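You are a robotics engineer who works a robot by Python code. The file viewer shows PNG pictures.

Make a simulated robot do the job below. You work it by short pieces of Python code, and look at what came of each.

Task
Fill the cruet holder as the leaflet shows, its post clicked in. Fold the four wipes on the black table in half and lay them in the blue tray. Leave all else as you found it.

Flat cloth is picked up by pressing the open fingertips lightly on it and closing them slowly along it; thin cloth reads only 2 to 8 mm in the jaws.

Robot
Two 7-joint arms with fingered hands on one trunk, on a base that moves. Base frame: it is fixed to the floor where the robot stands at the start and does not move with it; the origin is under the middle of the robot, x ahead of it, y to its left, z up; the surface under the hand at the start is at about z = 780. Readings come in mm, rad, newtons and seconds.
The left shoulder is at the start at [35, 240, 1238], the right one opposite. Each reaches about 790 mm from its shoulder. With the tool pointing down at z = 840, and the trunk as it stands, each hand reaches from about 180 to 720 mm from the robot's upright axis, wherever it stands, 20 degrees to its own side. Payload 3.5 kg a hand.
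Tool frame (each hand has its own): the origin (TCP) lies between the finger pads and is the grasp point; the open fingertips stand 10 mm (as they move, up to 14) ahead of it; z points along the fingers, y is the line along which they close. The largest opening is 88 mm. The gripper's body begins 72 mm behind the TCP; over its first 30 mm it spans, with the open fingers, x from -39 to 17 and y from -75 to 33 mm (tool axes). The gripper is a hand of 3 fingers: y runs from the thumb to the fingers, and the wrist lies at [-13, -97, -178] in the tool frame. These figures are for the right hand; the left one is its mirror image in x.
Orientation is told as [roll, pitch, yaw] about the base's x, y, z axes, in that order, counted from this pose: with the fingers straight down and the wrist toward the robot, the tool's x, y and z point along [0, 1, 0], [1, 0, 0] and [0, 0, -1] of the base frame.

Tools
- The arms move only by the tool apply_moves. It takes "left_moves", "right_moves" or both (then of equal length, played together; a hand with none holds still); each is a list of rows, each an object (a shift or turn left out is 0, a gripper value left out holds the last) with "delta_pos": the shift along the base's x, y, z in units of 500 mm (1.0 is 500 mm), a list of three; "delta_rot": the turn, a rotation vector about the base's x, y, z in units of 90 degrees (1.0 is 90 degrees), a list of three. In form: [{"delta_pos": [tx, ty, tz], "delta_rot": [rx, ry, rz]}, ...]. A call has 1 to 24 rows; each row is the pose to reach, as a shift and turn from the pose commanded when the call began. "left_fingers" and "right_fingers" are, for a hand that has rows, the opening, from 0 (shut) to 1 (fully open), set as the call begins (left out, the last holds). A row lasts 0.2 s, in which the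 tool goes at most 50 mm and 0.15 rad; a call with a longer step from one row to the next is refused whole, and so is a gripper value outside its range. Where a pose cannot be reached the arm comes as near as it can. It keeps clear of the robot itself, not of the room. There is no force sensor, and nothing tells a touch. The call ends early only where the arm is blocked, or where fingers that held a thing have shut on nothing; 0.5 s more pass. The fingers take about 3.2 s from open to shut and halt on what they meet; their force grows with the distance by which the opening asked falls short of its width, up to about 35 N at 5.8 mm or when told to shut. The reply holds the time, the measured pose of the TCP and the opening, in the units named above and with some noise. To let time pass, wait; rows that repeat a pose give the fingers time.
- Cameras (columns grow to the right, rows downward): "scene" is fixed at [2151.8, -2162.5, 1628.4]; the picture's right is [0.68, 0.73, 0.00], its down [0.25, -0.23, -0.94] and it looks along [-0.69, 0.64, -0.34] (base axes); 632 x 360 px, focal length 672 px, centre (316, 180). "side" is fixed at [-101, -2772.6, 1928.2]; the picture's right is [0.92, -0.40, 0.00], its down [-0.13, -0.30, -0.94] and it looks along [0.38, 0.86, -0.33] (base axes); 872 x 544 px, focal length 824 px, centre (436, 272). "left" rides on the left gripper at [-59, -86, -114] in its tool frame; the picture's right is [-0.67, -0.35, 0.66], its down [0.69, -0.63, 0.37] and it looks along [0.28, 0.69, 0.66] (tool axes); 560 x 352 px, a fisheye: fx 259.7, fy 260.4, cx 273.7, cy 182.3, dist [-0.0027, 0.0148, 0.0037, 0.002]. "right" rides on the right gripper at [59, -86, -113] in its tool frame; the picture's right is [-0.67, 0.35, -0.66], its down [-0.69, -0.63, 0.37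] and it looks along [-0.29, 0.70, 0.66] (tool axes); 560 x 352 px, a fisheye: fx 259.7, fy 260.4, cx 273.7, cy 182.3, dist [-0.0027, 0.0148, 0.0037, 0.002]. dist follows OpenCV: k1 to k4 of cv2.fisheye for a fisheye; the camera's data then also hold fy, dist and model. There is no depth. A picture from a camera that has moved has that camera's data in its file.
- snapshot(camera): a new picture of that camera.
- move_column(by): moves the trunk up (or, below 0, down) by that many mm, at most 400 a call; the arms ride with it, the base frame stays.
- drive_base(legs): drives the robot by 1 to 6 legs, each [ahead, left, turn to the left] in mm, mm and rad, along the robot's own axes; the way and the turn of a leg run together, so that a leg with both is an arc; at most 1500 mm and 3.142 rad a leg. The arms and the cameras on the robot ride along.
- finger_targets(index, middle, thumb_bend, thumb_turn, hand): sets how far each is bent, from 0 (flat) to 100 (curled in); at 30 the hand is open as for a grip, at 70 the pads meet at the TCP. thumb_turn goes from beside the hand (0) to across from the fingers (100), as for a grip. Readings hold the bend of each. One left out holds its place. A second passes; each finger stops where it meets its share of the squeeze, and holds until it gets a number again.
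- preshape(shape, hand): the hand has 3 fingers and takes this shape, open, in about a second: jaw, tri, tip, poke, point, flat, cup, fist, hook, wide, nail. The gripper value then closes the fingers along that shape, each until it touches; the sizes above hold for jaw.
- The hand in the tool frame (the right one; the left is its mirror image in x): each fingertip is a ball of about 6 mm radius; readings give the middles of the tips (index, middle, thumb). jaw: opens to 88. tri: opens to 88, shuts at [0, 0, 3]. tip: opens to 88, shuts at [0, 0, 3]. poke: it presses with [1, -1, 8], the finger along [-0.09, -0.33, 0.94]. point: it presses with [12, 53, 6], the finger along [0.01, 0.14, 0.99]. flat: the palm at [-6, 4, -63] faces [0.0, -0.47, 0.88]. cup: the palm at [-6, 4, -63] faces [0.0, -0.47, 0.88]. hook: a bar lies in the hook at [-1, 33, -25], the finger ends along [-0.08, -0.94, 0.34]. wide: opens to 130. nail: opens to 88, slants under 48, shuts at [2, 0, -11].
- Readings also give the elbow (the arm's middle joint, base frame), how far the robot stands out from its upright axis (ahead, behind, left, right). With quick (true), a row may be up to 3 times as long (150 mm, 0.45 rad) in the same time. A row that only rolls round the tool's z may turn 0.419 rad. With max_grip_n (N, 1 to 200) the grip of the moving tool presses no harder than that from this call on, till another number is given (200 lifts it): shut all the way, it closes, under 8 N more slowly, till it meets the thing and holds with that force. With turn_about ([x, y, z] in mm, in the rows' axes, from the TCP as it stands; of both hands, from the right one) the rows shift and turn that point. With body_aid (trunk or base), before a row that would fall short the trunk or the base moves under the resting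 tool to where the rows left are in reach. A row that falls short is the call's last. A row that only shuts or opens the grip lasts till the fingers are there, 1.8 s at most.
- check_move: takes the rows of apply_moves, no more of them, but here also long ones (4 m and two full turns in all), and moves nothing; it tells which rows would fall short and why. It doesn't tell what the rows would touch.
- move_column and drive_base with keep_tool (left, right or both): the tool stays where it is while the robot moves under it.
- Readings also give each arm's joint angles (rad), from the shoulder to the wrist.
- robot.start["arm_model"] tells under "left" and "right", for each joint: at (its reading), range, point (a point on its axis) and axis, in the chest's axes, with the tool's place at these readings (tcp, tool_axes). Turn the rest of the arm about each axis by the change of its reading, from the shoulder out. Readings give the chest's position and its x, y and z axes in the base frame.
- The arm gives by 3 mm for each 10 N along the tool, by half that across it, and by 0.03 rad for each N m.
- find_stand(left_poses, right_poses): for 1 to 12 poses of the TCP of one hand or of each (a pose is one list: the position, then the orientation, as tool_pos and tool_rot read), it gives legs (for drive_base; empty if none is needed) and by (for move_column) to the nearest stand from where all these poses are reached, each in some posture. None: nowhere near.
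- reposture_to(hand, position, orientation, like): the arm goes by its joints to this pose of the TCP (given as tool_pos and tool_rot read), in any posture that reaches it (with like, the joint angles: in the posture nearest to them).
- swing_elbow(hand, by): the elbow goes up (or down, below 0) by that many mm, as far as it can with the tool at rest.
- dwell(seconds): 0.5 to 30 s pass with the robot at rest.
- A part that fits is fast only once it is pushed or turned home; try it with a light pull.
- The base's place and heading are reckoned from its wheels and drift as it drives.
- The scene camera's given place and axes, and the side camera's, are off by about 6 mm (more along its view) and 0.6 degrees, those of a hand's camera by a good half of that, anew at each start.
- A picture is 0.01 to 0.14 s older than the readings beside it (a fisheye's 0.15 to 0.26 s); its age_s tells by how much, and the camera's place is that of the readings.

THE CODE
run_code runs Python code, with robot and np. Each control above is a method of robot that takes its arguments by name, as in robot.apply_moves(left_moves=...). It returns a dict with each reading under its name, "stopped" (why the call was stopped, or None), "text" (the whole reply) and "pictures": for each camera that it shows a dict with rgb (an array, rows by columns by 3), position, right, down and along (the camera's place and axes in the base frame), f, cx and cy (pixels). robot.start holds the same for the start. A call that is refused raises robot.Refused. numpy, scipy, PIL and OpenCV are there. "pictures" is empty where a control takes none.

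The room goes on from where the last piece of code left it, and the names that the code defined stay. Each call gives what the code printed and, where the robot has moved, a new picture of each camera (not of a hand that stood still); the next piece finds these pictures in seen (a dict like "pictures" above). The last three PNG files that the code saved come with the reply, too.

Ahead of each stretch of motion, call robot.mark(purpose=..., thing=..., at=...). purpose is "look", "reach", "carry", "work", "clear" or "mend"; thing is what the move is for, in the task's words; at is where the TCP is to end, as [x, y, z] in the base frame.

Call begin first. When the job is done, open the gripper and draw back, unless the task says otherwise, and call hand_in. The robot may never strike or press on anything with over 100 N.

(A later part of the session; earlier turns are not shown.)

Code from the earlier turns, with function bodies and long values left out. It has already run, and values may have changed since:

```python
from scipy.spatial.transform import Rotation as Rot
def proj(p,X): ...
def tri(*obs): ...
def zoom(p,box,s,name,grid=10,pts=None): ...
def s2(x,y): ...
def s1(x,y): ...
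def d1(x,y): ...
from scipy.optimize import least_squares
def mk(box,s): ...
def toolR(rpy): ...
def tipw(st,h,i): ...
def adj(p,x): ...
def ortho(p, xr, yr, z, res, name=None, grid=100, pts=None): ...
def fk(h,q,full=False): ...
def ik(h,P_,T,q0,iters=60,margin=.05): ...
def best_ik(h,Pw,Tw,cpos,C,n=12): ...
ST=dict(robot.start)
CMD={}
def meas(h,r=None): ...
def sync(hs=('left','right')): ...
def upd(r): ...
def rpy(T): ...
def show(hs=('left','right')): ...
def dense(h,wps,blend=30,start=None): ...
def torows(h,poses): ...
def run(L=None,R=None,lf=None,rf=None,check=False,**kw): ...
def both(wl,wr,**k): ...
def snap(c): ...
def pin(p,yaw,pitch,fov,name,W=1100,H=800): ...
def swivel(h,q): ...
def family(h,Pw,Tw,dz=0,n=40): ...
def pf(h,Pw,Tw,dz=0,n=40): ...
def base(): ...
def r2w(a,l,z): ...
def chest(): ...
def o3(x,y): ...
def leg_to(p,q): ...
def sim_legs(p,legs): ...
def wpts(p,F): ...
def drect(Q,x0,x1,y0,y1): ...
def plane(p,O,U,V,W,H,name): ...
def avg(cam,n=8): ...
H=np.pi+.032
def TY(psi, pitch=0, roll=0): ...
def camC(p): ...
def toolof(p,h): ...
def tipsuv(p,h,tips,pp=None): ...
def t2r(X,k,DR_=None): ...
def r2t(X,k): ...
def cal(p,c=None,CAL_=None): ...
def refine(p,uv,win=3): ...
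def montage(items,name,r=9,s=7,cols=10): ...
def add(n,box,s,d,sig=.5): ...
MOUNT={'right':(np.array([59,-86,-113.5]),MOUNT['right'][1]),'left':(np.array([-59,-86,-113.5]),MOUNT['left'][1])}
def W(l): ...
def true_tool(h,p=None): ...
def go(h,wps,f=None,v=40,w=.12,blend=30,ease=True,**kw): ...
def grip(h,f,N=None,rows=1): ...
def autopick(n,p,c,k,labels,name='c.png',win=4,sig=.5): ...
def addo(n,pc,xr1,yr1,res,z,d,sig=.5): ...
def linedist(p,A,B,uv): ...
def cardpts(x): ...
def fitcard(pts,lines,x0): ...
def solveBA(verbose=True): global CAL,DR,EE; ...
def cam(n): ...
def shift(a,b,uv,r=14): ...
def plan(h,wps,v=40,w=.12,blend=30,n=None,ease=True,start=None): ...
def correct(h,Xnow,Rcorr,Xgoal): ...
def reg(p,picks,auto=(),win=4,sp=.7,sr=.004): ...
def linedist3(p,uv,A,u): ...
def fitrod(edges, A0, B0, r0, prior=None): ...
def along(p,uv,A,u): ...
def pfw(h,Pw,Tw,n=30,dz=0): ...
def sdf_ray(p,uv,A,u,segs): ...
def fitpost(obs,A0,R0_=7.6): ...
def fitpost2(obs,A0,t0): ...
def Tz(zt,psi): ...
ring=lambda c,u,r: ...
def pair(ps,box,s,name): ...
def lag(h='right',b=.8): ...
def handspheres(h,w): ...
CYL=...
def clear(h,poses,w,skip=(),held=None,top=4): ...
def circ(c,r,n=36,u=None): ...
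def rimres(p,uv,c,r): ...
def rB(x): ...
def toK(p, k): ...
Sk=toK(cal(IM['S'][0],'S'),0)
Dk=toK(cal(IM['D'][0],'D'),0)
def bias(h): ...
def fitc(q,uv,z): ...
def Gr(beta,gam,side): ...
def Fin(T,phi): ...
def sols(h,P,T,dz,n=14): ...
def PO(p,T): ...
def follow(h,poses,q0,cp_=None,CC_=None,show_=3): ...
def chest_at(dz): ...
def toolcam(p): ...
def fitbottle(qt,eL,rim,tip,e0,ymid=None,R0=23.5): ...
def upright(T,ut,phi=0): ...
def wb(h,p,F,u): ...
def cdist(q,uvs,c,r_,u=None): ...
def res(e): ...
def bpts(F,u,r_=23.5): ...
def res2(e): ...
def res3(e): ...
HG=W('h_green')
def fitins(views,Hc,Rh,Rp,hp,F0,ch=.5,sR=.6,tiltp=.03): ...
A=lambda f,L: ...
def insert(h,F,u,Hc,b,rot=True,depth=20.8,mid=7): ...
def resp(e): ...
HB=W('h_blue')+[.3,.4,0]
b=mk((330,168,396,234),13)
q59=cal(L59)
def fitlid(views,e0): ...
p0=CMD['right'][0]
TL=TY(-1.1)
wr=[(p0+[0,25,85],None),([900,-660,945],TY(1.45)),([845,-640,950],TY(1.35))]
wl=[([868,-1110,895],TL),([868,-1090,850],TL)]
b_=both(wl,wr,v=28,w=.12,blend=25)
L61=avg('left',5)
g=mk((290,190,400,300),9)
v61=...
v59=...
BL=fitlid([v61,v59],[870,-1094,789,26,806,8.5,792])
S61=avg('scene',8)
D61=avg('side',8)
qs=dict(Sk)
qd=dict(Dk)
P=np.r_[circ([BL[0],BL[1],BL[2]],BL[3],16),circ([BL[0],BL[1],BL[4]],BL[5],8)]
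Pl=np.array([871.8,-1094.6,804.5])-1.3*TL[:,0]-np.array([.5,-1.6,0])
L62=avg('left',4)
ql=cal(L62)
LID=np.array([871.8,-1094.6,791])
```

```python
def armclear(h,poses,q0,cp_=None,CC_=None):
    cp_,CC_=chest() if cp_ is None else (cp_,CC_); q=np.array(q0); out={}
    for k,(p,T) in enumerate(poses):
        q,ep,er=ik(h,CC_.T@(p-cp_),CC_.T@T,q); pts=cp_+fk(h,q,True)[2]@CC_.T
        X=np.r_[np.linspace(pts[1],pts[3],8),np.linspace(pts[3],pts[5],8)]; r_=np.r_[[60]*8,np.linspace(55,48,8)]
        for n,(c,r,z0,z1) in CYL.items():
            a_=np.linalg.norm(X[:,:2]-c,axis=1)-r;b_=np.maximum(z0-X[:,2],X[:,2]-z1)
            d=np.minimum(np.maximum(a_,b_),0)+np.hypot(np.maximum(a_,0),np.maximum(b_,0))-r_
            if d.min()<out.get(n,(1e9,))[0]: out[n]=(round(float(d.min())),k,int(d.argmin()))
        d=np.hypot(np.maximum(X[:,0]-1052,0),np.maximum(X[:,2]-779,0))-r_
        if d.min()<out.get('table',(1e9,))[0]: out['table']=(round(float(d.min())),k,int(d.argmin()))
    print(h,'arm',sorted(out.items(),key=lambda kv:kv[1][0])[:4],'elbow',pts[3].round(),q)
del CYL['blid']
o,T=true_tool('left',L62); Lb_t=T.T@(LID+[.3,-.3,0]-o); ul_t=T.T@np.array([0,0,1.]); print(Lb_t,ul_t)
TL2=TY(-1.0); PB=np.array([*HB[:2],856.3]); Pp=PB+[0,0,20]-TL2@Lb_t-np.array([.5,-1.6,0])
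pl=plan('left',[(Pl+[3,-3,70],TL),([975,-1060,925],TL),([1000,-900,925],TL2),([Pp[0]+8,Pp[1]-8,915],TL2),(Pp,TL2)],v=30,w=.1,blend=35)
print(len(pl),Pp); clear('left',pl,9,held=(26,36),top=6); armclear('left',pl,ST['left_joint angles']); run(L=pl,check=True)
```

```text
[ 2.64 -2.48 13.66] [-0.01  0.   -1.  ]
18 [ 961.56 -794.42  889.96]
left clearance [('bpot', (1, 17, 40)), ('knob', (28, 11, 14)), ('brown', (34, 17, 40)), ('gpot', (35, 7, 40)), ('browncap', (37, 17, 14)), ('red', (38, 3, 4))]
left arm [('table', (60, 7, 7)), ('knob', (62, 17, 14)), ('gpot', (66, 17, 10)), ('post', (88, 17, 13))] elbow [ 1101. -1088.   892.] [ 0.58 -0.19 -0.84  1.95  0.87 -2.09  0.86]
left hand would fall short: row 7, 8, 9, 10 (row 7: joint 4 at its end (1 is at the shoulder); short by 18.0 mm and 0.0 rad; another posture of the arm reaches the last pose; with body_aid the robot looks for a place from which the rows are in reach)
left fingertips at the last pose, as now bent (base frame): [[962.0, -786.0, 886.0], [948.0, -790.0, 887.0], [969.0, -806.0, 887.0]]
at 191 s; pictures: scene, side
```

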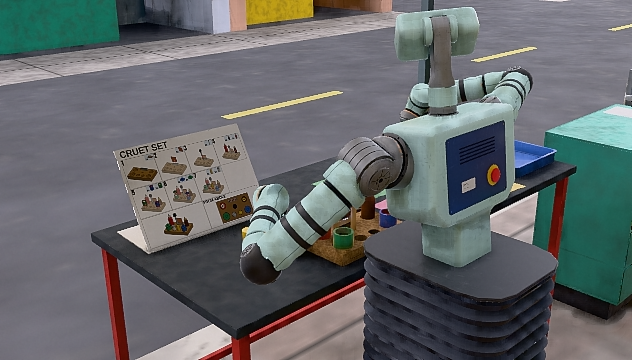

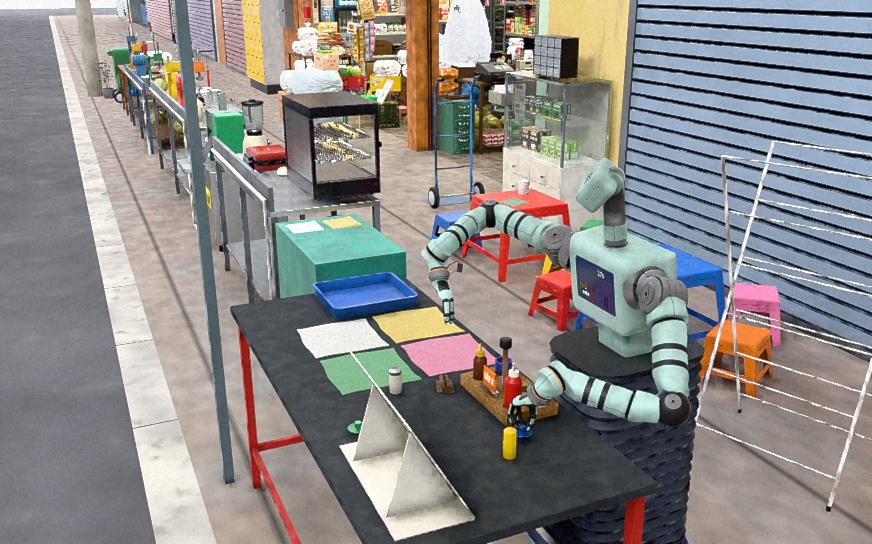

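```python
pl=plan('left',[(Pl+[0,-5,150],TL),([880,-1040,1020],TL),([945,-870,1035],TL2),([Pp[0]+4,Pp[1],990],TL2),(Pp,TL2)],v=34,w=.1,blend=40)
print(len(pl),Pp); clear('left',pl,9,held=(26,36),top=6); armclear('left',pl,ST['left_joint angles']); follow('left',pl,ST['left_joint angles'],show_=4); run(L=pl,check=True)
```

```text
20 [ 961.56 -794.42  889.96]
left clearance [('bpot', (1, 19, 40)), ('knob', (26, 11, 40)), ('brown', (34, 19, 40)), ('browncap', (37, 19, 14)), ('red', (43, 0, 5)), ('redcap', (43, 6, 40))]
left arm [('knob', (61, 19, 14)), ('redcap', (75, 19, 11)), ('post', (91, 19, 14)), ('red', (108, 19, 11))] elbow [  947. -1159.  1025.] [ 1.24  0.22 -1.26  1.97  1.12 -1.62  1.4 ]
0 [ 0.48  0.84 -0.55  2.05  1.44 -1.35  0.15] 0.0 0.0 dq 0.05 sw 59 [ 1113. -1382.   962.]
4 [ 0.75  1.01 -0.49  2.21  1.76 -1.54  0.45] 0.0 0.0 dq 0.09 sw 65 [ 1063. -1404.  1037.]
8 [ 1.17  0.86 -0.7   2.28  1.78 -1.68  0.96] 0.0 0.0 dq 0.15 sw 70 [  977. -1343.  1088.]
12 [ 1.46  0.51 -0.97  2.21  1.62 -1.79  1.46] 0.0 0.0 dq 0.1 sw 79 [  921. -1223.  1119.]
16 [ 1.35  0.23 -1.18  2.02  1.28 -1.72  1.47] 0.0 0.0 dq 0.11 sw 76 [  933. -1152.  1059.]
19 [ 1.24  0.22 -1.26  1.97  1.12 -1.62  1.39] 0.0 0.0 dq 0.01 sw 73 [  948. -1159.  1025.]
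every row is in reach
left fingertips at the last pose, as now bent (base frame): [[962.0, -786.0, 886.0], [948.0, -790.0, 887.0], [969.0, -806.0, 887.0]]
at 191 s; pictures: scene, side
```

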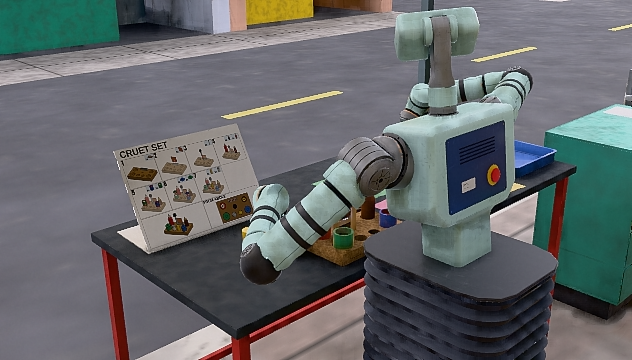

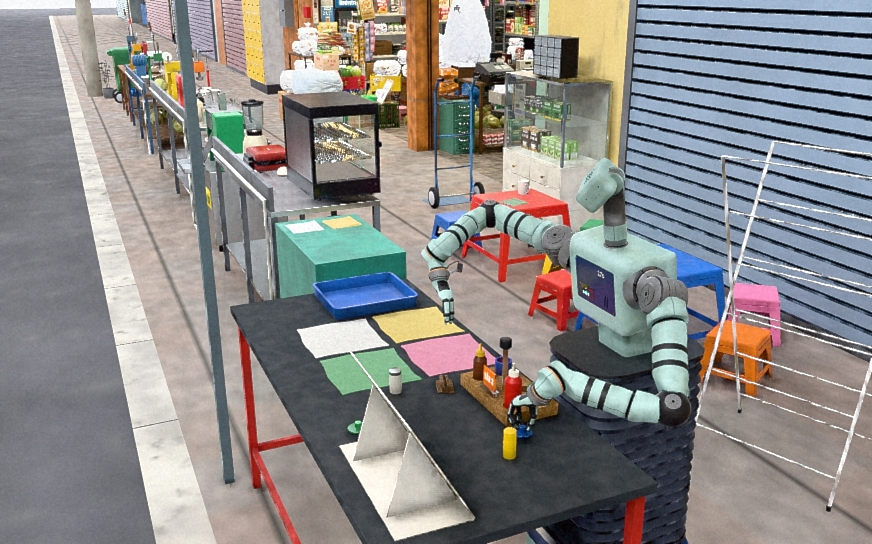

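```python
robot.mark(purpose='carry',thing='blue lid',at=[961.5,-794.5,873])
Pp=Pp+[0,0,2]
pl=plan('left',[(Pl+[0,-5,150],TL),([880,-1040,1028],TL),([948,-870,1045],TL2),([Pp[0]+4,Pp[1],995],TL2),(Pp,TL2)],v=33,w=.1,blend=40)
run(L=pl); show(['left']); print(ST['left_fingertips'])
L63=avg('left',6); R63=avg('right',6); ql=cal(L63); qr=cal(R63)
Lw,uw=wb('left',L63,Lb_t,ul_t); print(Lw,uw,PB)
zoom(ql,(250,170,380,310),7,'a.png',pts=proj(ql,np.r_[circ(Lw,26,24,uw),circ(PB,25.7,24),circ(HB,27.2,24)]))
zoom(qr,(125,35,215,125),11,'b.png',pts=proj(qr,np.r_[circ(Lw,26,24,uw),circ(PB,25.7,24),circ(HB,27.2,24)]))
```

```text
left pos [961.4, -793.7, 891.7] rot [0.0, 0.004, 2.175] w 9.2 elb [945.0, -1159.0, 1031.0] q [1.258, 0.234, -1.265, 1.986, 1.129, -1.62, 1.412] | cmd [ 961.56 -794.42  891.96]
t 195.3 base [1281.6, -934.1, -3.109] chest [1268.0, -932.4, 1155.4] stopped None
[[-5.4, 7.9, 4.5], [8.9, 10.0, 2.4], [0.5, -13.7, 1.6]]
[ 960.89 -796.62  877.87] [-0.    0.01  1.  ] [ 961.29 -799.55  856.3 ]
at 195 s; pictures: scene, left, side, a.png, b.png
```

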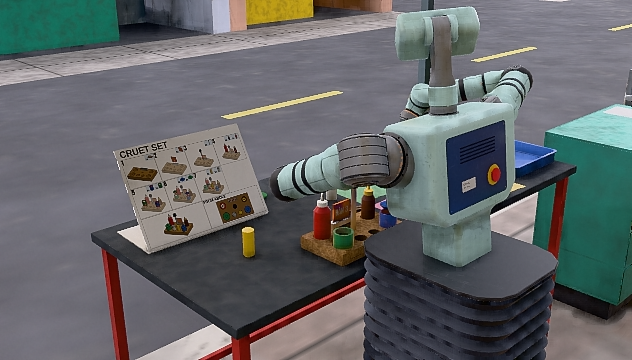

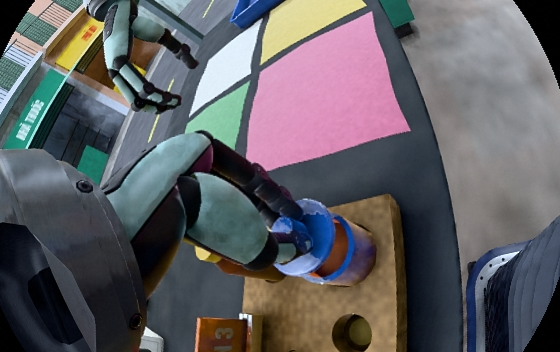

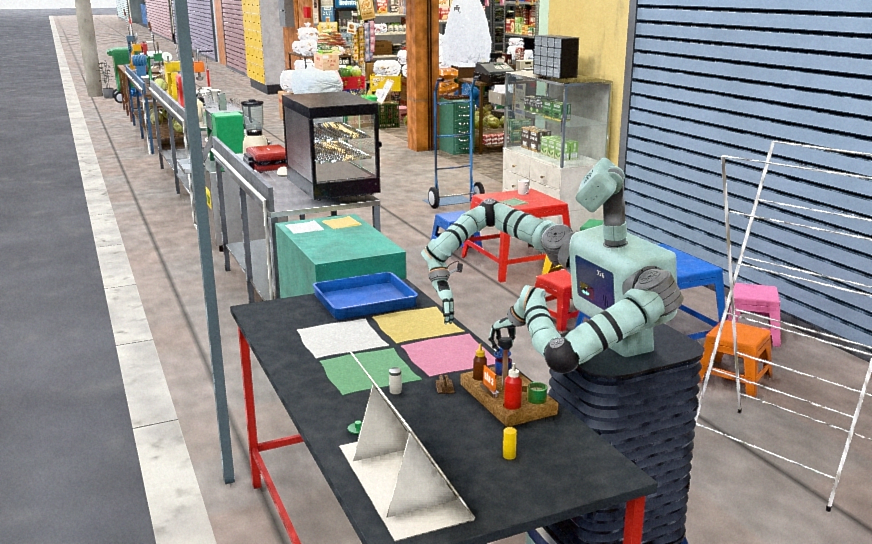

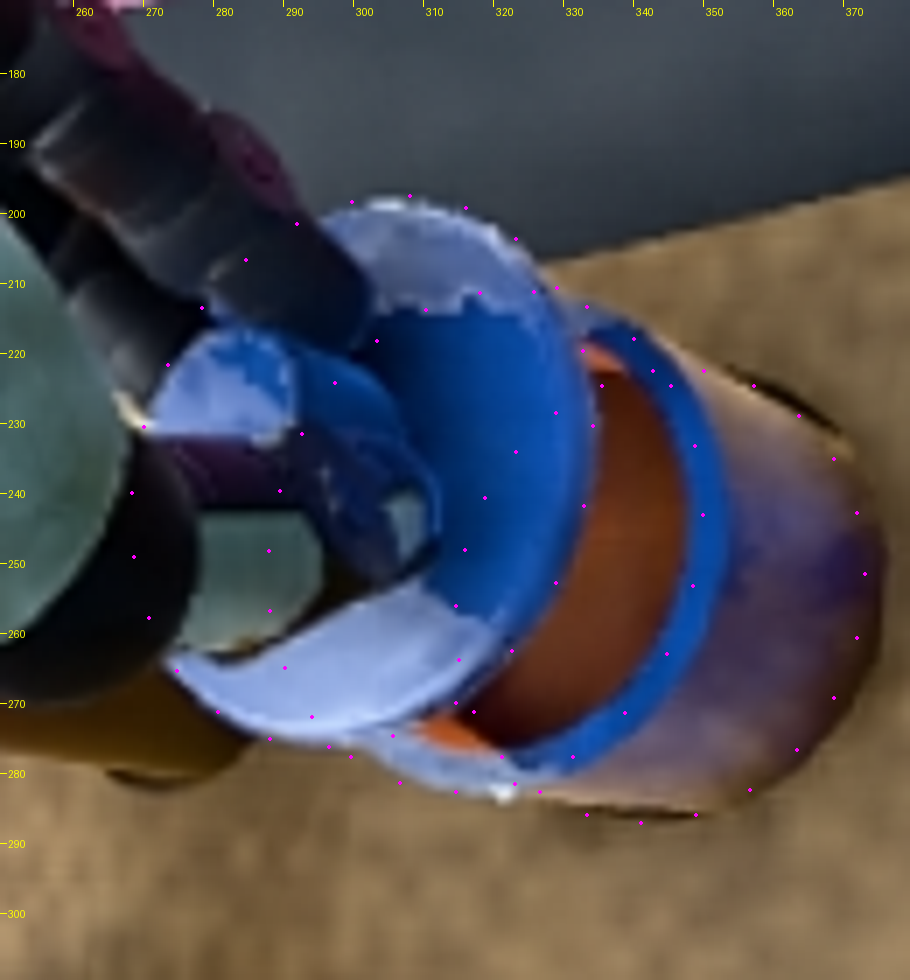

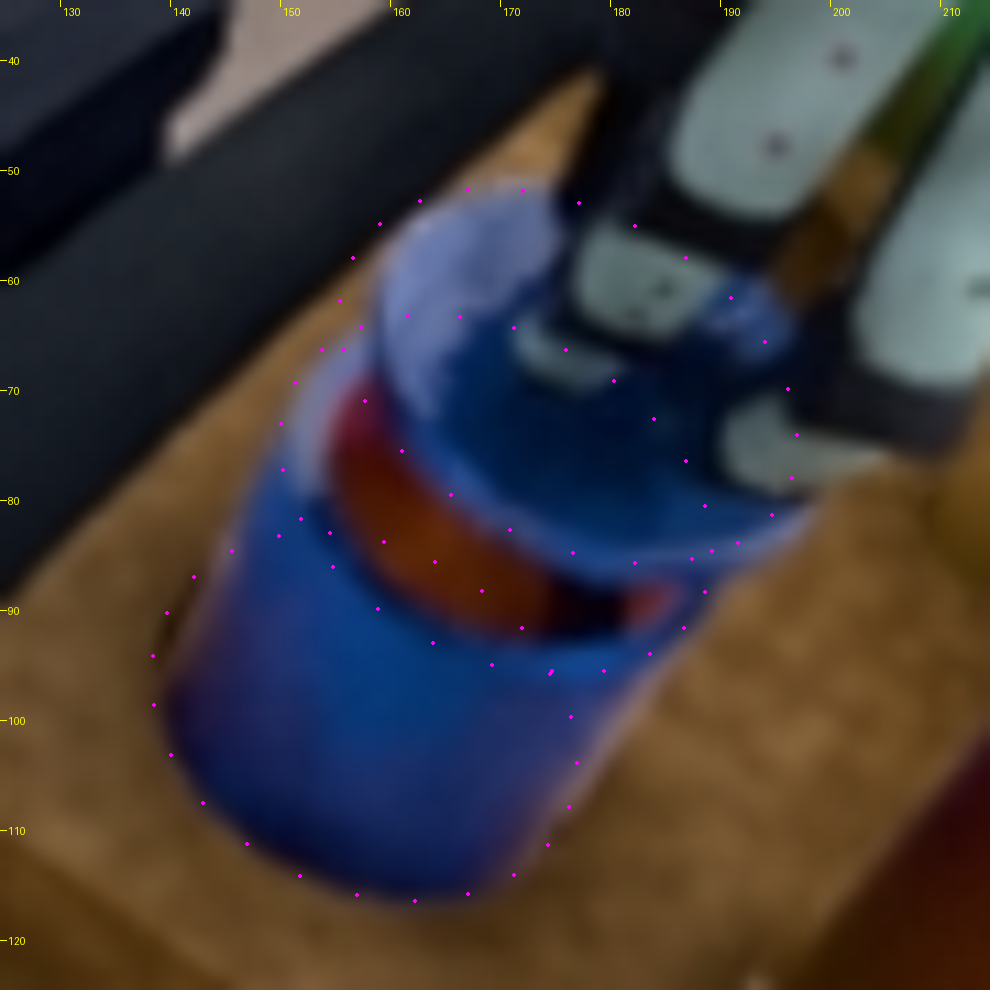

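```python
def fitlp(views,Hc,Rh,Pc,Rp,L0,Rl):
    n=len(views)
    def res(e):
        Lc=e[:3];u=np.array([e[3],e[4],1]);u/=np.linalg.norm(u);P=e[5:8];o=[]
        for i,v in enumerate(views):
            x=e[8+6*i:14+6*i]; q=adj(v['q'],x); sg=v.get('s',.5)
            if v.get('hole'): o.append(cdist(q,v['hole'],Hc,Rh)/sg/1.5)
            if v.get('rim'): o.append(cdist(q,v['rim'],P,Rp)/sg)
            if v.get('inner'): o.append(cdist(q,v['inner'],P,Rp-4.5)/sg)
            if v.get('plate'): o.append(cdist(q,v['plate'],Lc,Rl,u)/sg)
            if v.get('under'): o.append(cdist(q,v['under'],Lc-3*u,Rl,u)/sg)
            if v.get('top'): o.append(cdist(q,v['top'],Lc+17.2*u,8.5,u)/sg)
            o.append(x[:3]/1.5); o.append(x[3:]/.005)
        o.append((P-Pc)/[1.2,1.2,1.]); o.append([(Lc[2]-L0[2])/1.5,e[3]/.03,e[4]/.03])
        return np.concatenate(o)
    s=least_squares(res,np.r_[L0,0,0,Pc,np.zeros(6*n)],x_scale=[1,1,1,.01,.01,1,1,1]+[1,1,1,.003,.003,.003]*n,loss='soft_l1'); e=s.x
    print('lid',e[:3],'tilt',e[3:5]*1000,'pot',e[5:8],'to go',e[5:8]-e[:3],'rms',np.sqrt(np.mean(s.fun**2)).round(2),'max',np.abs(s.fun).max().round(1))
    for i in range(n): print('  cam',e[8+6*i:11+6*i],e[11+6*i:14+6*i]*1000)
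    u=np.array([e[3],e[4],1]); return e[:3].copy(),u/np.linalg.norm(u),e[5:8].copy()
a=mk((250,170,380,310),7); b=mk((125,35,215,125),11)
vl=dict(q=ql,hole=A(a,[(735,366),(810,403),(870,490),(887,570),(860,680),(790,775),(690,820),(590,815)]),rim=A(a,[(600,310),(680,375),(725,480),(728,570),(690,670),(610,755),(510,797),(420,783)]),
  inner=A(a,[(620,365),(675,450),(683,550),(645,650),(560,730),(490,752)]),plate=A(a,[(320,218),(400,198),(490,225),(170,665),(230,720),(310,743)]),under=A(a,[(598,400),(585,510),(540,610),(460,690)]),top=A(a,[(148,415),(180,350),(240,325),(290,360),(295,410)]))
vr=dict(q=qr,hole=A(b,[(152,640),(165,740),(230,840),(330,895),(440,908),(520,875)]),rim=A(b,[(345,335),(295,400),(285,470),(330,560),(450,655),(580,685),(680,640)]),
  inner=A(b,[(345,400),(325,470),(380,570),(480,635),(580,645)]),plate=A(b,[(520,177),(440,198),(392,245),(378,300),(410,410),(500,505),(620,552),(720,548),(790,520)]))
Lc,u,Pc=fitlp([vl,vr],HB,27.3,PB,25.7,Lw,26)
```

```text
lid [ 958.65 -797.03  881.  ] tilt [-8.63 23.45] pot [ 960.97 -800.25  855.57] to go [  2.32  -3.22 -25.43] rms 0.87 max 3.5
  cam [-0.28 -0.97  3.61] [1.87 3.69 1.14]
  cam [ 0.23 -0.04 -0.33] [-1.16 -0.03  0.49]
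at 195 s; pictures: none, as the robot has not moved
```

```python
Rc=Rot.from_rotvec(.6*Rot.align_vectors([[0,0,1.]],[u])[0].as_rotvec()).as_matrix()
P1,T1=correct('left',Lc,Rc,Pc+[0,0,16])
go('left',[(P1,T1)],v=5); show(['left'])
L64=avg('left',6); R64=avg('right',6); ql=cal(L64); qr=cal(R64)
zoom(ql,(250,170,380,310),7,'a.png')
zoom(qr,(125,35,215,125),11,'b.png',pts=proj(qr,np.r_[circ(Pc+[0,0,16],26,24),circ(Pc,25.7,24)]))
```

```text
left pos [963.8, -797.2, 883.2] rot [-0.007, -0.01, 2.173] w 9.2 elb [949.0, -1166.0, 1023.0] q [1.227, 0.248, -1.281, 2.002, 1.084, -1.595, 1.405] | cmd [ 963.94 -797.79  882.55]
t 196.3 base [1281.6, -934.1, -3.109] chest [1268.0, -932.5, 1155.4] stopped None
at 196 s; pictures: scene, left, side, a.png, b.png
```

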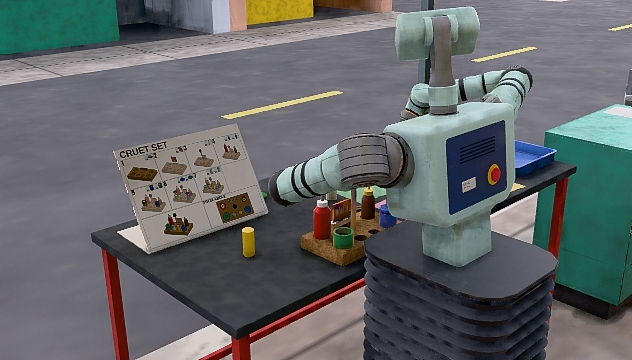

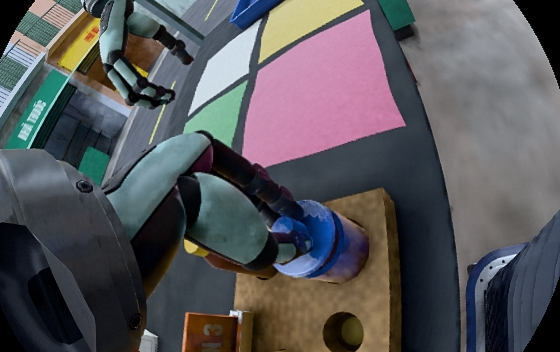

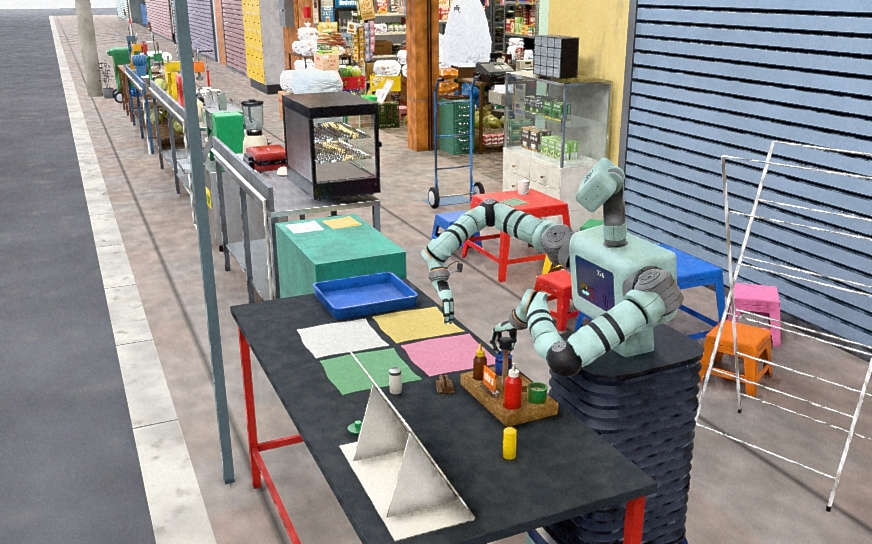

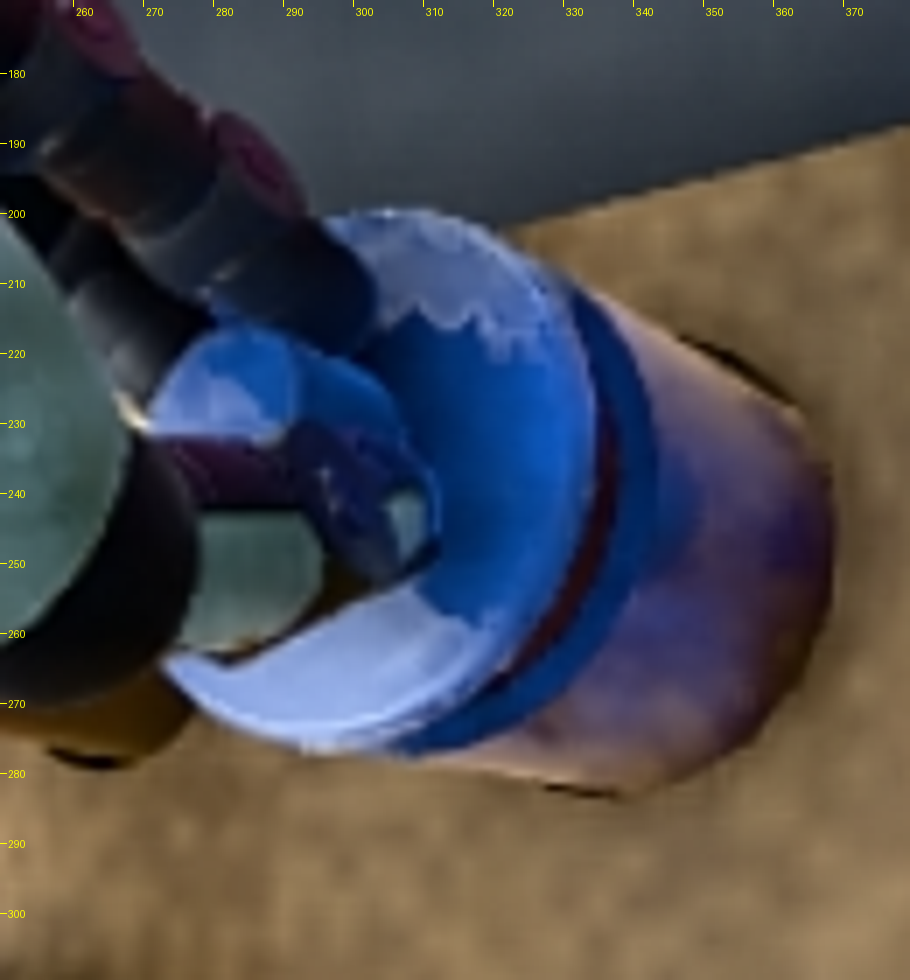

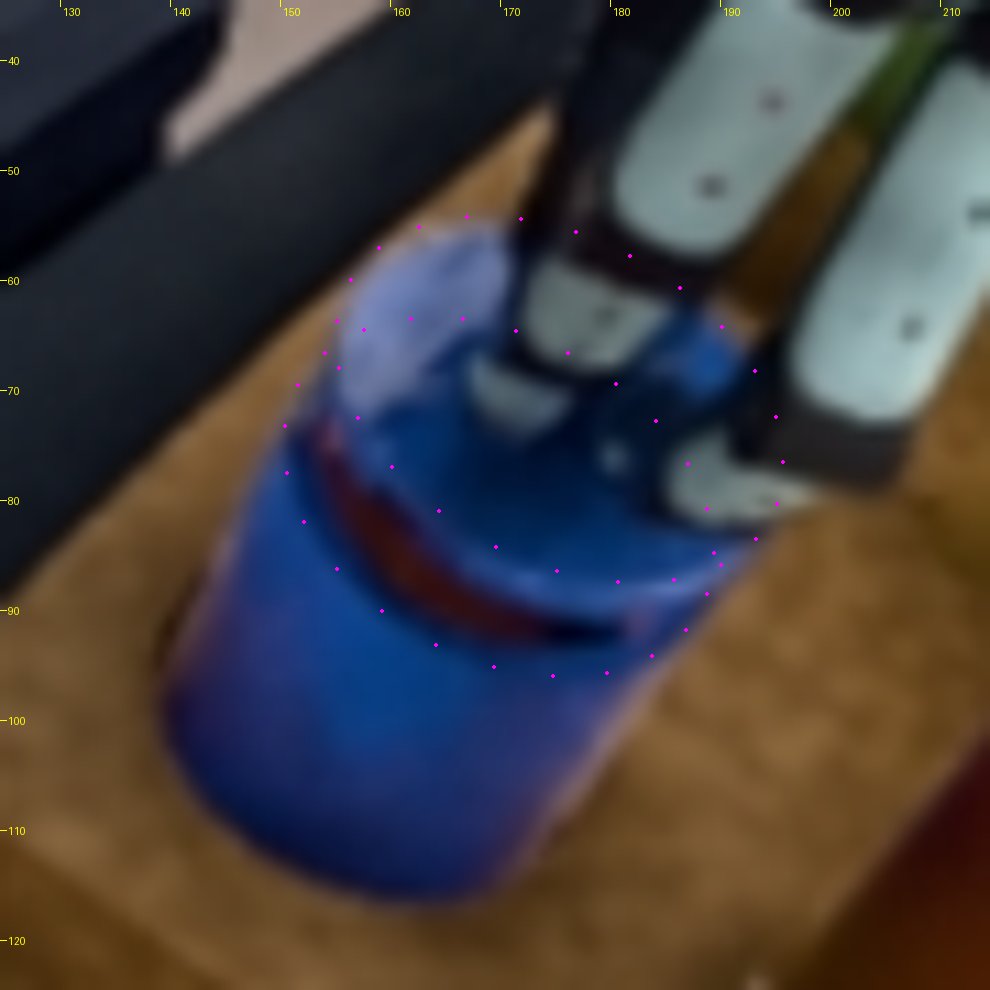

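```python
b0=lag('left',0)
go('left',[(P1+[0,-.3,-12.5],T1)],v=3.5); show(['left']); print(b0,lag('left',b0))
L65=avg('left',4); R65=avg('right',4); ql=cal(L65); qr=cal(R65)
zoom(ql,(250,170,380,310),7,'a.png')
zoom(qr,(125,35,215,125),11,'b.png',pts=proj(qr,np.r_[circ(Pc+[0,0,3],26,24)]))
```

```text
left pos [964.1, -797.1, 871.9] rot [-0.007, -0.012, 2.173] w 8.5 elb [953.0, -1167.0, 1017.0] q [1.204, 0.244, -1.299, 1.988, 1.045, -1.571, 1.389] | cmd [ 963.94 -798.09  870.05]
t 197.9 base [1281.6, -934.1, -3.109] chest [1268.6, -932.5, 1155.5] stopped None
0.6 1.2
at 198 s; pictures: scene, left, side, a.png, b.png
```

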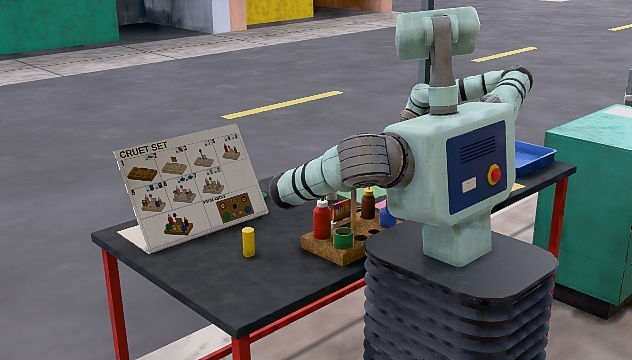

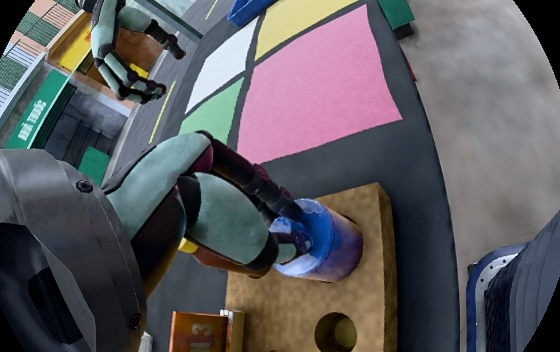

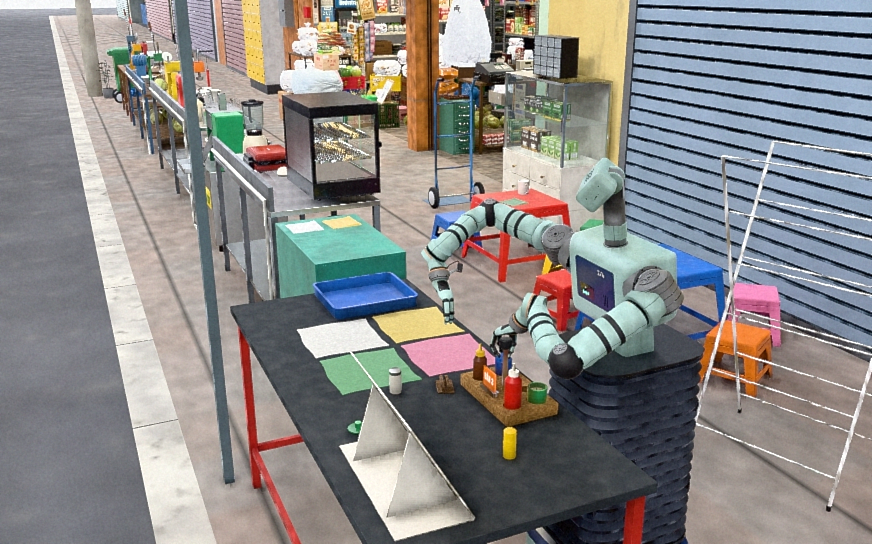

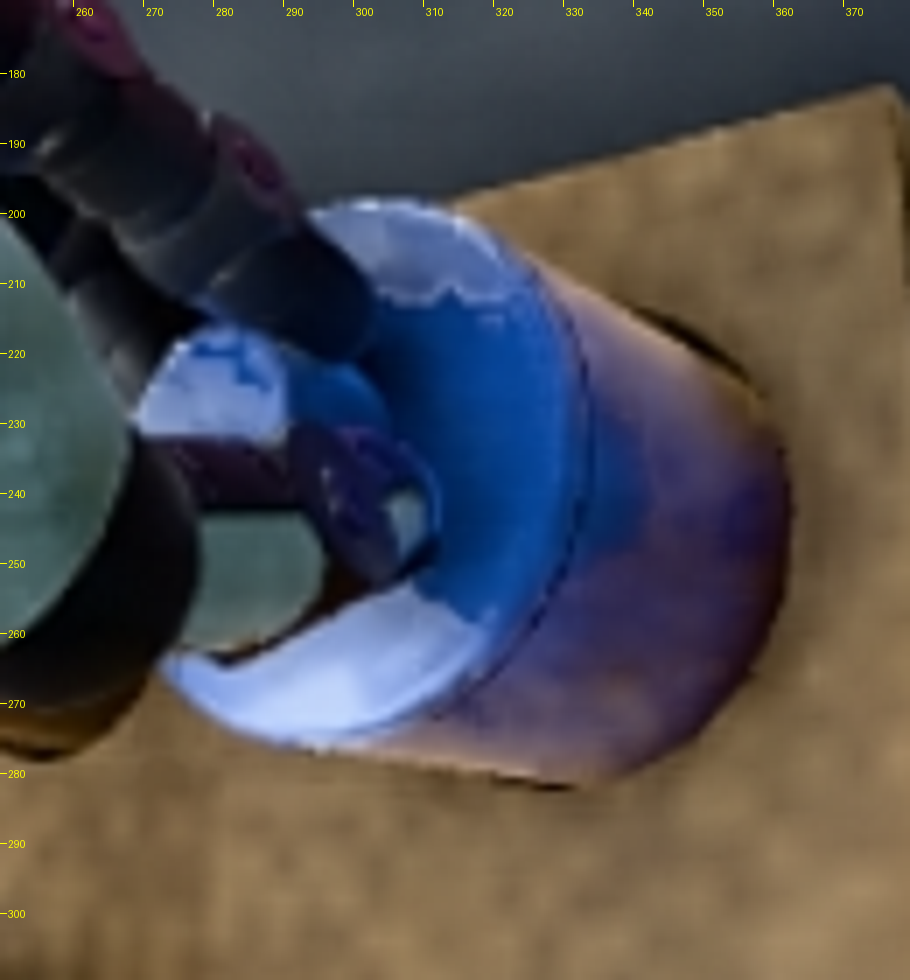

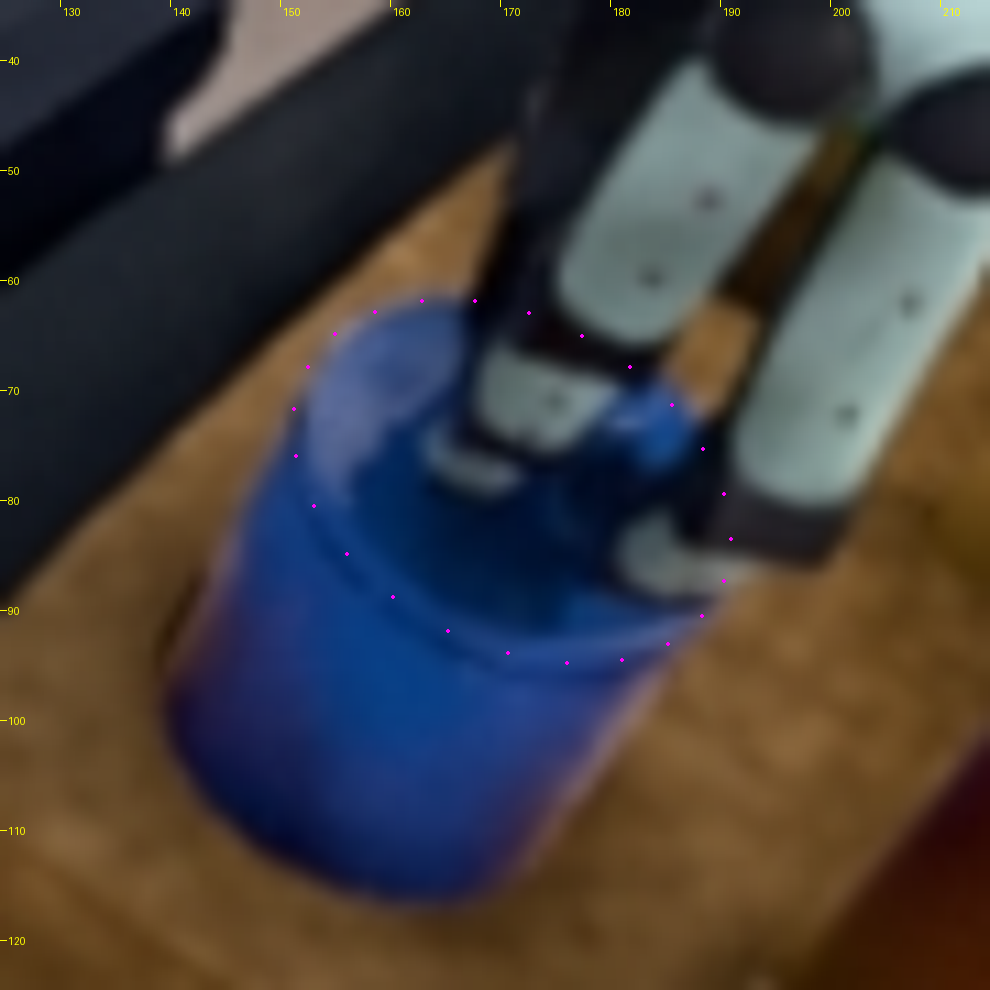

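```python
CYL['blid']=(HB[:2].copy(),9,857,877)
CH={0:(np.array([1293.2,-933.4,1246.8]),.05),-90:(np.array([1267.2,-935,1154.4]),.14),-200:(np.array([1219.5,-935.6,1034.5]),.294)}
def chest_at(dz):
    ks=sorted(CH); M=np.array([[*CH[k][0],CH[k][1]] for k in ks]); c=np.polyfit(ks,M,2); v=c[0]*dz**2+c[1]*dz+c[2]
    return v[:3],Rot.from_euler('z',H).as_matrix()@Rot.from_euler('y',v[3]).as_matrix()
def fq(h,poses,q,c_,C_):
    for p,T in poses: q,ep,er=ik(h,C_.T@(p-c_),C_.T@T,q)
    return q,ep
GLID=np.array([472,-900,791.])
for dz,pit in((-200,.2),(-220,.15),(-240,.12),(-260,.08)):
    TGL=TY(.29,pit); Pm=np.array([570,-850,875-(dz+90)])
    p1=plan('right',[([720,-720,1000],TY(.7)),(Pm,TGL)]); c_,C_=chest()
    q,ep=fq('right',p1,ST['right_joint angles'],c_,C_)
    for t in np.linspace(0,1,8):
        c_,C_=chest_at(-90+t*(dz+90)); q,ep2=fq('right',[(Pm+[0,0,t*(dz+90)],TGL)],q,c_,C_)
    p2=plan('right',[(GLID+[0,0,60],TGL),(GLID+[0,0,13.5],TGL)],start=(Pm+[0,0,dz+90],TGL),v=15)
    print(dz,pit,c_,ep,ep2,fq('right',p2,q,c_,C_)[1]); armclear('right',p2,q,c_,C_); clear('right',p2,40)
```

```text
-200 0.2 [1219.5 -935.6 1034.5] 0.03592369736970764 0.22711957592836876 0.046523521129508624
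right arm [('browncap', (38, 12, 7)), ('brown', (73, 12, 7)), ('salt', (86, 12, 13)), ('blid', (92, 12, 5))] elbow [ 851. -730. 1000.] [ 1.71  0.4  -1.32  0.54  1.47 -0.71  0.54]
right clearance [('leaflet', (46, 8, 28)), ('salt', (100, 0, 22)), ('browncap', (159, 0, 37)), ('card', (161, 0, 38))]
-220 0.15 [1208.95 -935.55 1011.88] 0.04380853479527985 0.00551511667322494 0.016126972857585166
right arm [('browncap', (42, 12, 6)), ('brown', (75, 12, 6)), ('salt', (87, 12, 13)), ('blid', (89, 12, 4))] elbow [ 837. -717.  994.] [ 1.79  0.46 -1.34  0.64  1.52 -0.83  0.62]
right clearance [('leaflet', (45, 8, 28)), ('salt', (102, 0, 22)), ('card', (168, 0, 38)), ('browncap', (169, 0, 37))]
-240 0.12 [1197.81 -935.45  989.  ] 0.05147911901221815 0.008540807022295606 0.0052331477853188365
right arm [('browncap', (46, 12, 6)), ('brown', (74, 12, 6)), ('blid', (82, 12, 4)), ('salt', (83, 12, 12))] elbow [ 825. -703.  987.] [ 1.86  0.54 -1.36  0.75  1.55 -0.92  0.7 ]
right clearance [('leaflet', (44, 12, 38)), ('salt', (103, 0, 22)), ('card', (173, 0, 38)), ('browncap', (175, 0, 37))]
-260 0.08 [1186.1  -935.3   965.87] 0.06669999938243494 0.012952220117961799 0.00223744078984356
right arm [('browncap', (44, 12, 5)), ('brown', (69, 12, 5)), ('blid', (73, 12, 3)), ('bpot', (78, 12, 3))] elbow [ 814. -696.  979.] [ 1.95  0.59 -1.37  0.81  1.62 -1.02  0.75]
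right clearance [('leaflet', (42, 12, 38)), ('salt', (104, 0, 20)), ('card', (178, 0, 38)), ('browncap', (182, 0, 37))]
at 198 s; pictures: none, as the robot has not moved
```

```python
def Lean(a): return Rot.from_rotvec(a*np.array([np.sin(H),-np.cos(H),0])).as_matrix()   # top of the hand toward the robot
TSL=Lean(.25)@TY(-1.0); TSR=Lean(.25)@TY(1.0); print(TSL[:,2],TSR[:,2])
HY=W('h_yel'); HS=W('h_salt'); print(HY,HS)
CYL['gpot']=(HG[:2].copy(),28,795,861); CYL['glid']=(HG[:2].copy(),9,861,878)
for ln in(.15,.25,.32):
    clear('left',[(np.array([*HY[:2],z]),Lean(ln)@TY(-1.0)) for z in(865,885,905,930)],40); clear('right',[(np.array([*HS[:2],z]),Lean(ln)@TY(1.0)) for z in(861,885,905,930)],40)
def camat(h,p,T):
    q=dict(L65 if h=='left' else R65); C=T@MOUNT[h][1]; q['position']=p+T@MOUNT[h][0]; q['right'],q['down'],q['along']=C.T; return cal(q)
for P,T in(([789,-1172,935],TSL),([800,-1165,935],Rot.from_euler('z',-.3).as_matrix()@TSL)):
    print(proj(camat('left',np.array(P),T),HG+[0,0,45]))
TYP=Rot.from_euler('z',-.3).as_matrix()@TSL
p0=CMD['left'][0]; TGL=TY(.29,.12); Pm=np.array([570,-850,1025.])
wl=[(p0+[2,0,100],None),([945,-870,1040],None),([850,-1070,1030],TYP),([800,-1168,990],TYP),([795,-1170,935],TYP)]
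wr=[([720,-720,1000],TY(.7)),(Pm,TGL)]
b_=both(wl,wr,v=38,w=.12,blend=40); print(len(b_['L']))
clear('left',b_['L'],32,skip=('blid','bpot')); clear('right',b_['R'],40); armclear('left',b_['L'],ST['left_joint angles'])
q,ep=fq('left',b_['L'],ST['left_joint angles'],*chest())
for t in np.linspace(0,1,8):
    c_,C_=chest_at(-90-t*150); q,ep=fq('left',[b_['L'][-1]],q,c_,C_)
print(ep); armclear('left',[b_['L'][-1]],q,c_,C_)
run(**b_,check=True)
```

```text
[-0.25 -0.01 -0.97] [-0.25 -0.01 -0.97]
[ 968.85 -865.95  816.27] [ 971.27 -921.88  816.25]
left clearance [('bpot', (11, 0, 0)), ('knob', (16, 0, 31)), ('blid', (19, 0, 2)), ('post', (27, 0, 31))]
right clearance [('gpot', (7, 0, 1)), ('knob', (16, 1, 31)), ('glid', (19, 0, 4)), ('post', (27, 0, 31))]
left clearance [('bpot', (11, 0, 0)), ('blid', (19, 0, 2)), ('knob', (23, 0, 31)), ('post', (34, 0, 31))]
right clearance [('gpot', (7, 0, 1)), ('glid', (19, 0, 4)), ('knob', (23, 1, 31)), ('post', (34, 0, 31))]
left clearance [('bpot', (12, 0, 0)), ('blid', (19, 0, 2)), ('knob', (28, 0, 31)), ('post', (39, 0, 31))]
right clearance [('gpot', (7, 0, 1)), ('glid', (19, 0, 2)), ('knob', (28, 1, 31)), ('post', (39, 0, 31))]
[490.5  -21.13]
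[418.33   1.78]
18
left clearance [('browncap', (37, 0, 14)), ('brown', (39, 0, 9)), ('knob', (41, 0, 35)), ('yellow', (65, 17, 18))]
right clearance [('leaflet', (116, 17, 0)), ('browncap', (118, 0, 2)), ('brown', (131, 0, 0)), ('salt', (138, 7, 9))]
left arm [('knob', (65, 0, 14)), ('redcap', (79, 0, 11)), ('post', (95, 0, 14)), ('red', (111, 0, 11))] elbow [ 1094. -1410.  1015.] [ 0.59  0.99 -0.28  1.89  1.88 -1.39 -0.36]
0.025899085067578043
left arm [('table', (117, 0, 7)), ('gpot', (201, 0, 0)), ('yellow', (211, 0, 14)), ('glid', (212, 0, 0))] elbow [ 1031. -1454.   956.] [ 0.95  1.4  -0.04  2.12  2.3  -1.51  0.01]
every row is in reach
left fingertips at the last pose, as now bent (base frame): [[797.0, -1162.0, 931.0], [782.0, -1163.0, 936.0], [799.0, -1183.0, 930.0]]
right fingertips at the last pose, as now bent (base frame): [[547.0, -864.0, 1025.0], [543.0, -851.0, 1025.0], [596.0, -843.0, 1019.0]]
at 198 s; pictures: scene, side
```

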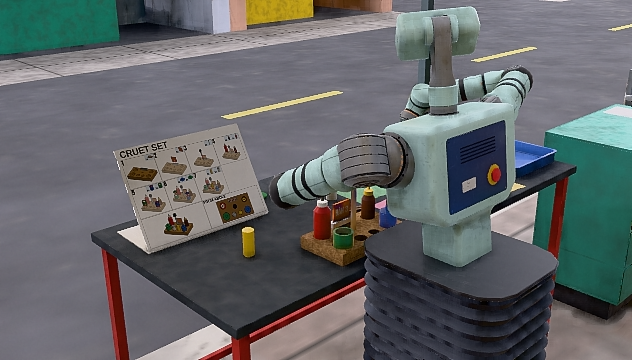

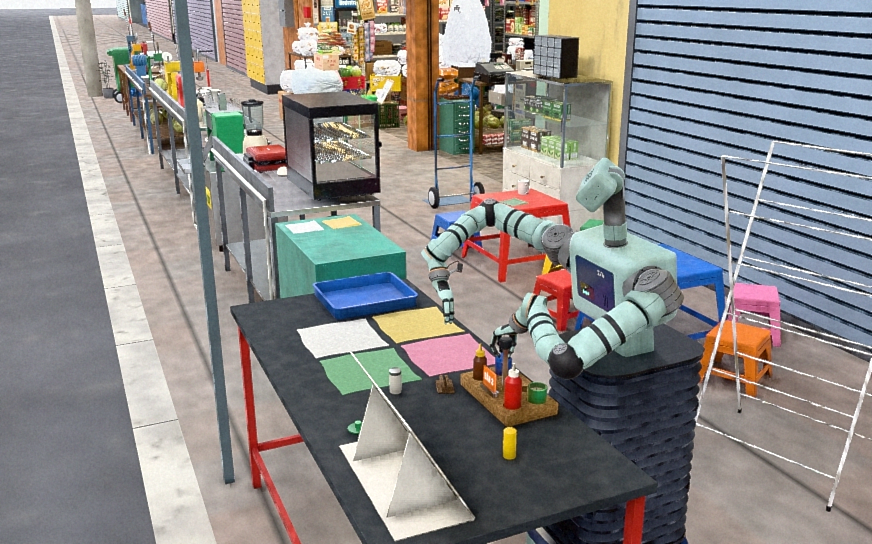

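```python
TYP=TY(-1.4); print(proj(camat('left',np.array([830,-1165,935.]),TYP),HG+[0,0,45]))
robot.mark(purpose='clear',thing='blue lid',at=[965,-798,960])
grip('left',.36)
wl=[(p0+[2,0,105],None),([945,-870,1045],None),([865,-1070,1035],TY(-1.25)),([835,-1160,995],TYP),([830,-1165,935],TYP)]
b_=both(wl,wr,v=38,w=.12,blend=40)
clear('left',b_['L'],32,skip=('blid','bpot'))
robot.mark(purpose='reach',thing='green lid',at=[472,-900,804])
run(**b_); show()
R66=avg('right',2)
```

```text
[377.63  45.4 ]
left clearance [('browncap', (37, 0, 14)), ('brown', (39, 0, 9)), ('knob', (42, 0, 35)), ('post', (67, 0, 33))]
STOPPED clock: 200.7
left_tool_pos: [963.0, -808.3, 975.6]
left_tool_rot: [-0.007, -0.012, 2.173]
left_width: 30.1
left_shape: jaw
left_bend: [55.0, 55.0, 56.0, 100.0]
left_fingertips: [[-5.3, 22.3, 4.4], [8.7, 22.1, 3.4], [0.0, -22.7, 1.2]]
left_joint angles: [1.421, 0.3, -1.124, 2.105, 1.386, -1.751, 1.522]
left_elbow: [925.0, -1165.0, 1087.0]
right_tool_pos: [799.2, -670.9, 969.2]
right_tool_rot: [0.005, -0.003, -2.0]
right_width: 39.6
right_shape: jaw
right_bend: [52.0, 52.0, 51.0, 100.0]
right_fingertips: [[4.9, 26.5, 3.7], [-8.8, 26.3, 3.7], [0.6, -27.3, 2.9]]
right_joint angles: [1.234, 1.546, -1.182, 1.88, 2.316, -0.977, -0.414]
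right_elbow: [1073.0, -430.0, 1199.0]
left joints allow a turn about the tool's z of: [2.269, -1.047]
right joints allow a turn about the tool's z of: [2.094, -1.047]
trunk travel left (down, up): [-232.0, 222.0]
robot x, y, heading: [1281.6, -934.1, -3.109]
stands out: [510.0, 250.0, 310.0, 580.0]
chest position: [1267.6, -933.2, 1155.5]
chest axes: [[-0.9905, -0.0289, -0.1345], [0.029, -0.9996, 0.0011], [-0.1345, -0.0028, 0.9909]]
stopped in row 4 (left hand): the held thing left the tool; the commanded pose is now the measured one
left pos [963.0, -808.3, 975.6] rot [-0.007, -0.012, 2.173] w 30.1 elb [925.0, -1165.0, 1087.0] q [1.421, 0.3, -1.124, 2.105, 1.386, -1.751, 1.522] | cmd [ 963.  -808.3  975.6]
right pos [799.2, -670.9, 969.2] rot [0.005, -0.003, -2.0] w 39.6 elb [1073.0, -430.0, 1199.0] q [1.234, 1.546, -1.182, 1.88, 2.316, -0.977, -0.414] | cmd [ 799.2 -670.9  969.2]
t 200.7 base [1281.6, -934.1, -3.109] chest [1267.6, -933.2, 1155.5] stopped stopped in row 4 (left hand): the held thing left the tool; the commanded pose is now the measured one
at 201 s; pictures: scene, right, left, side
```

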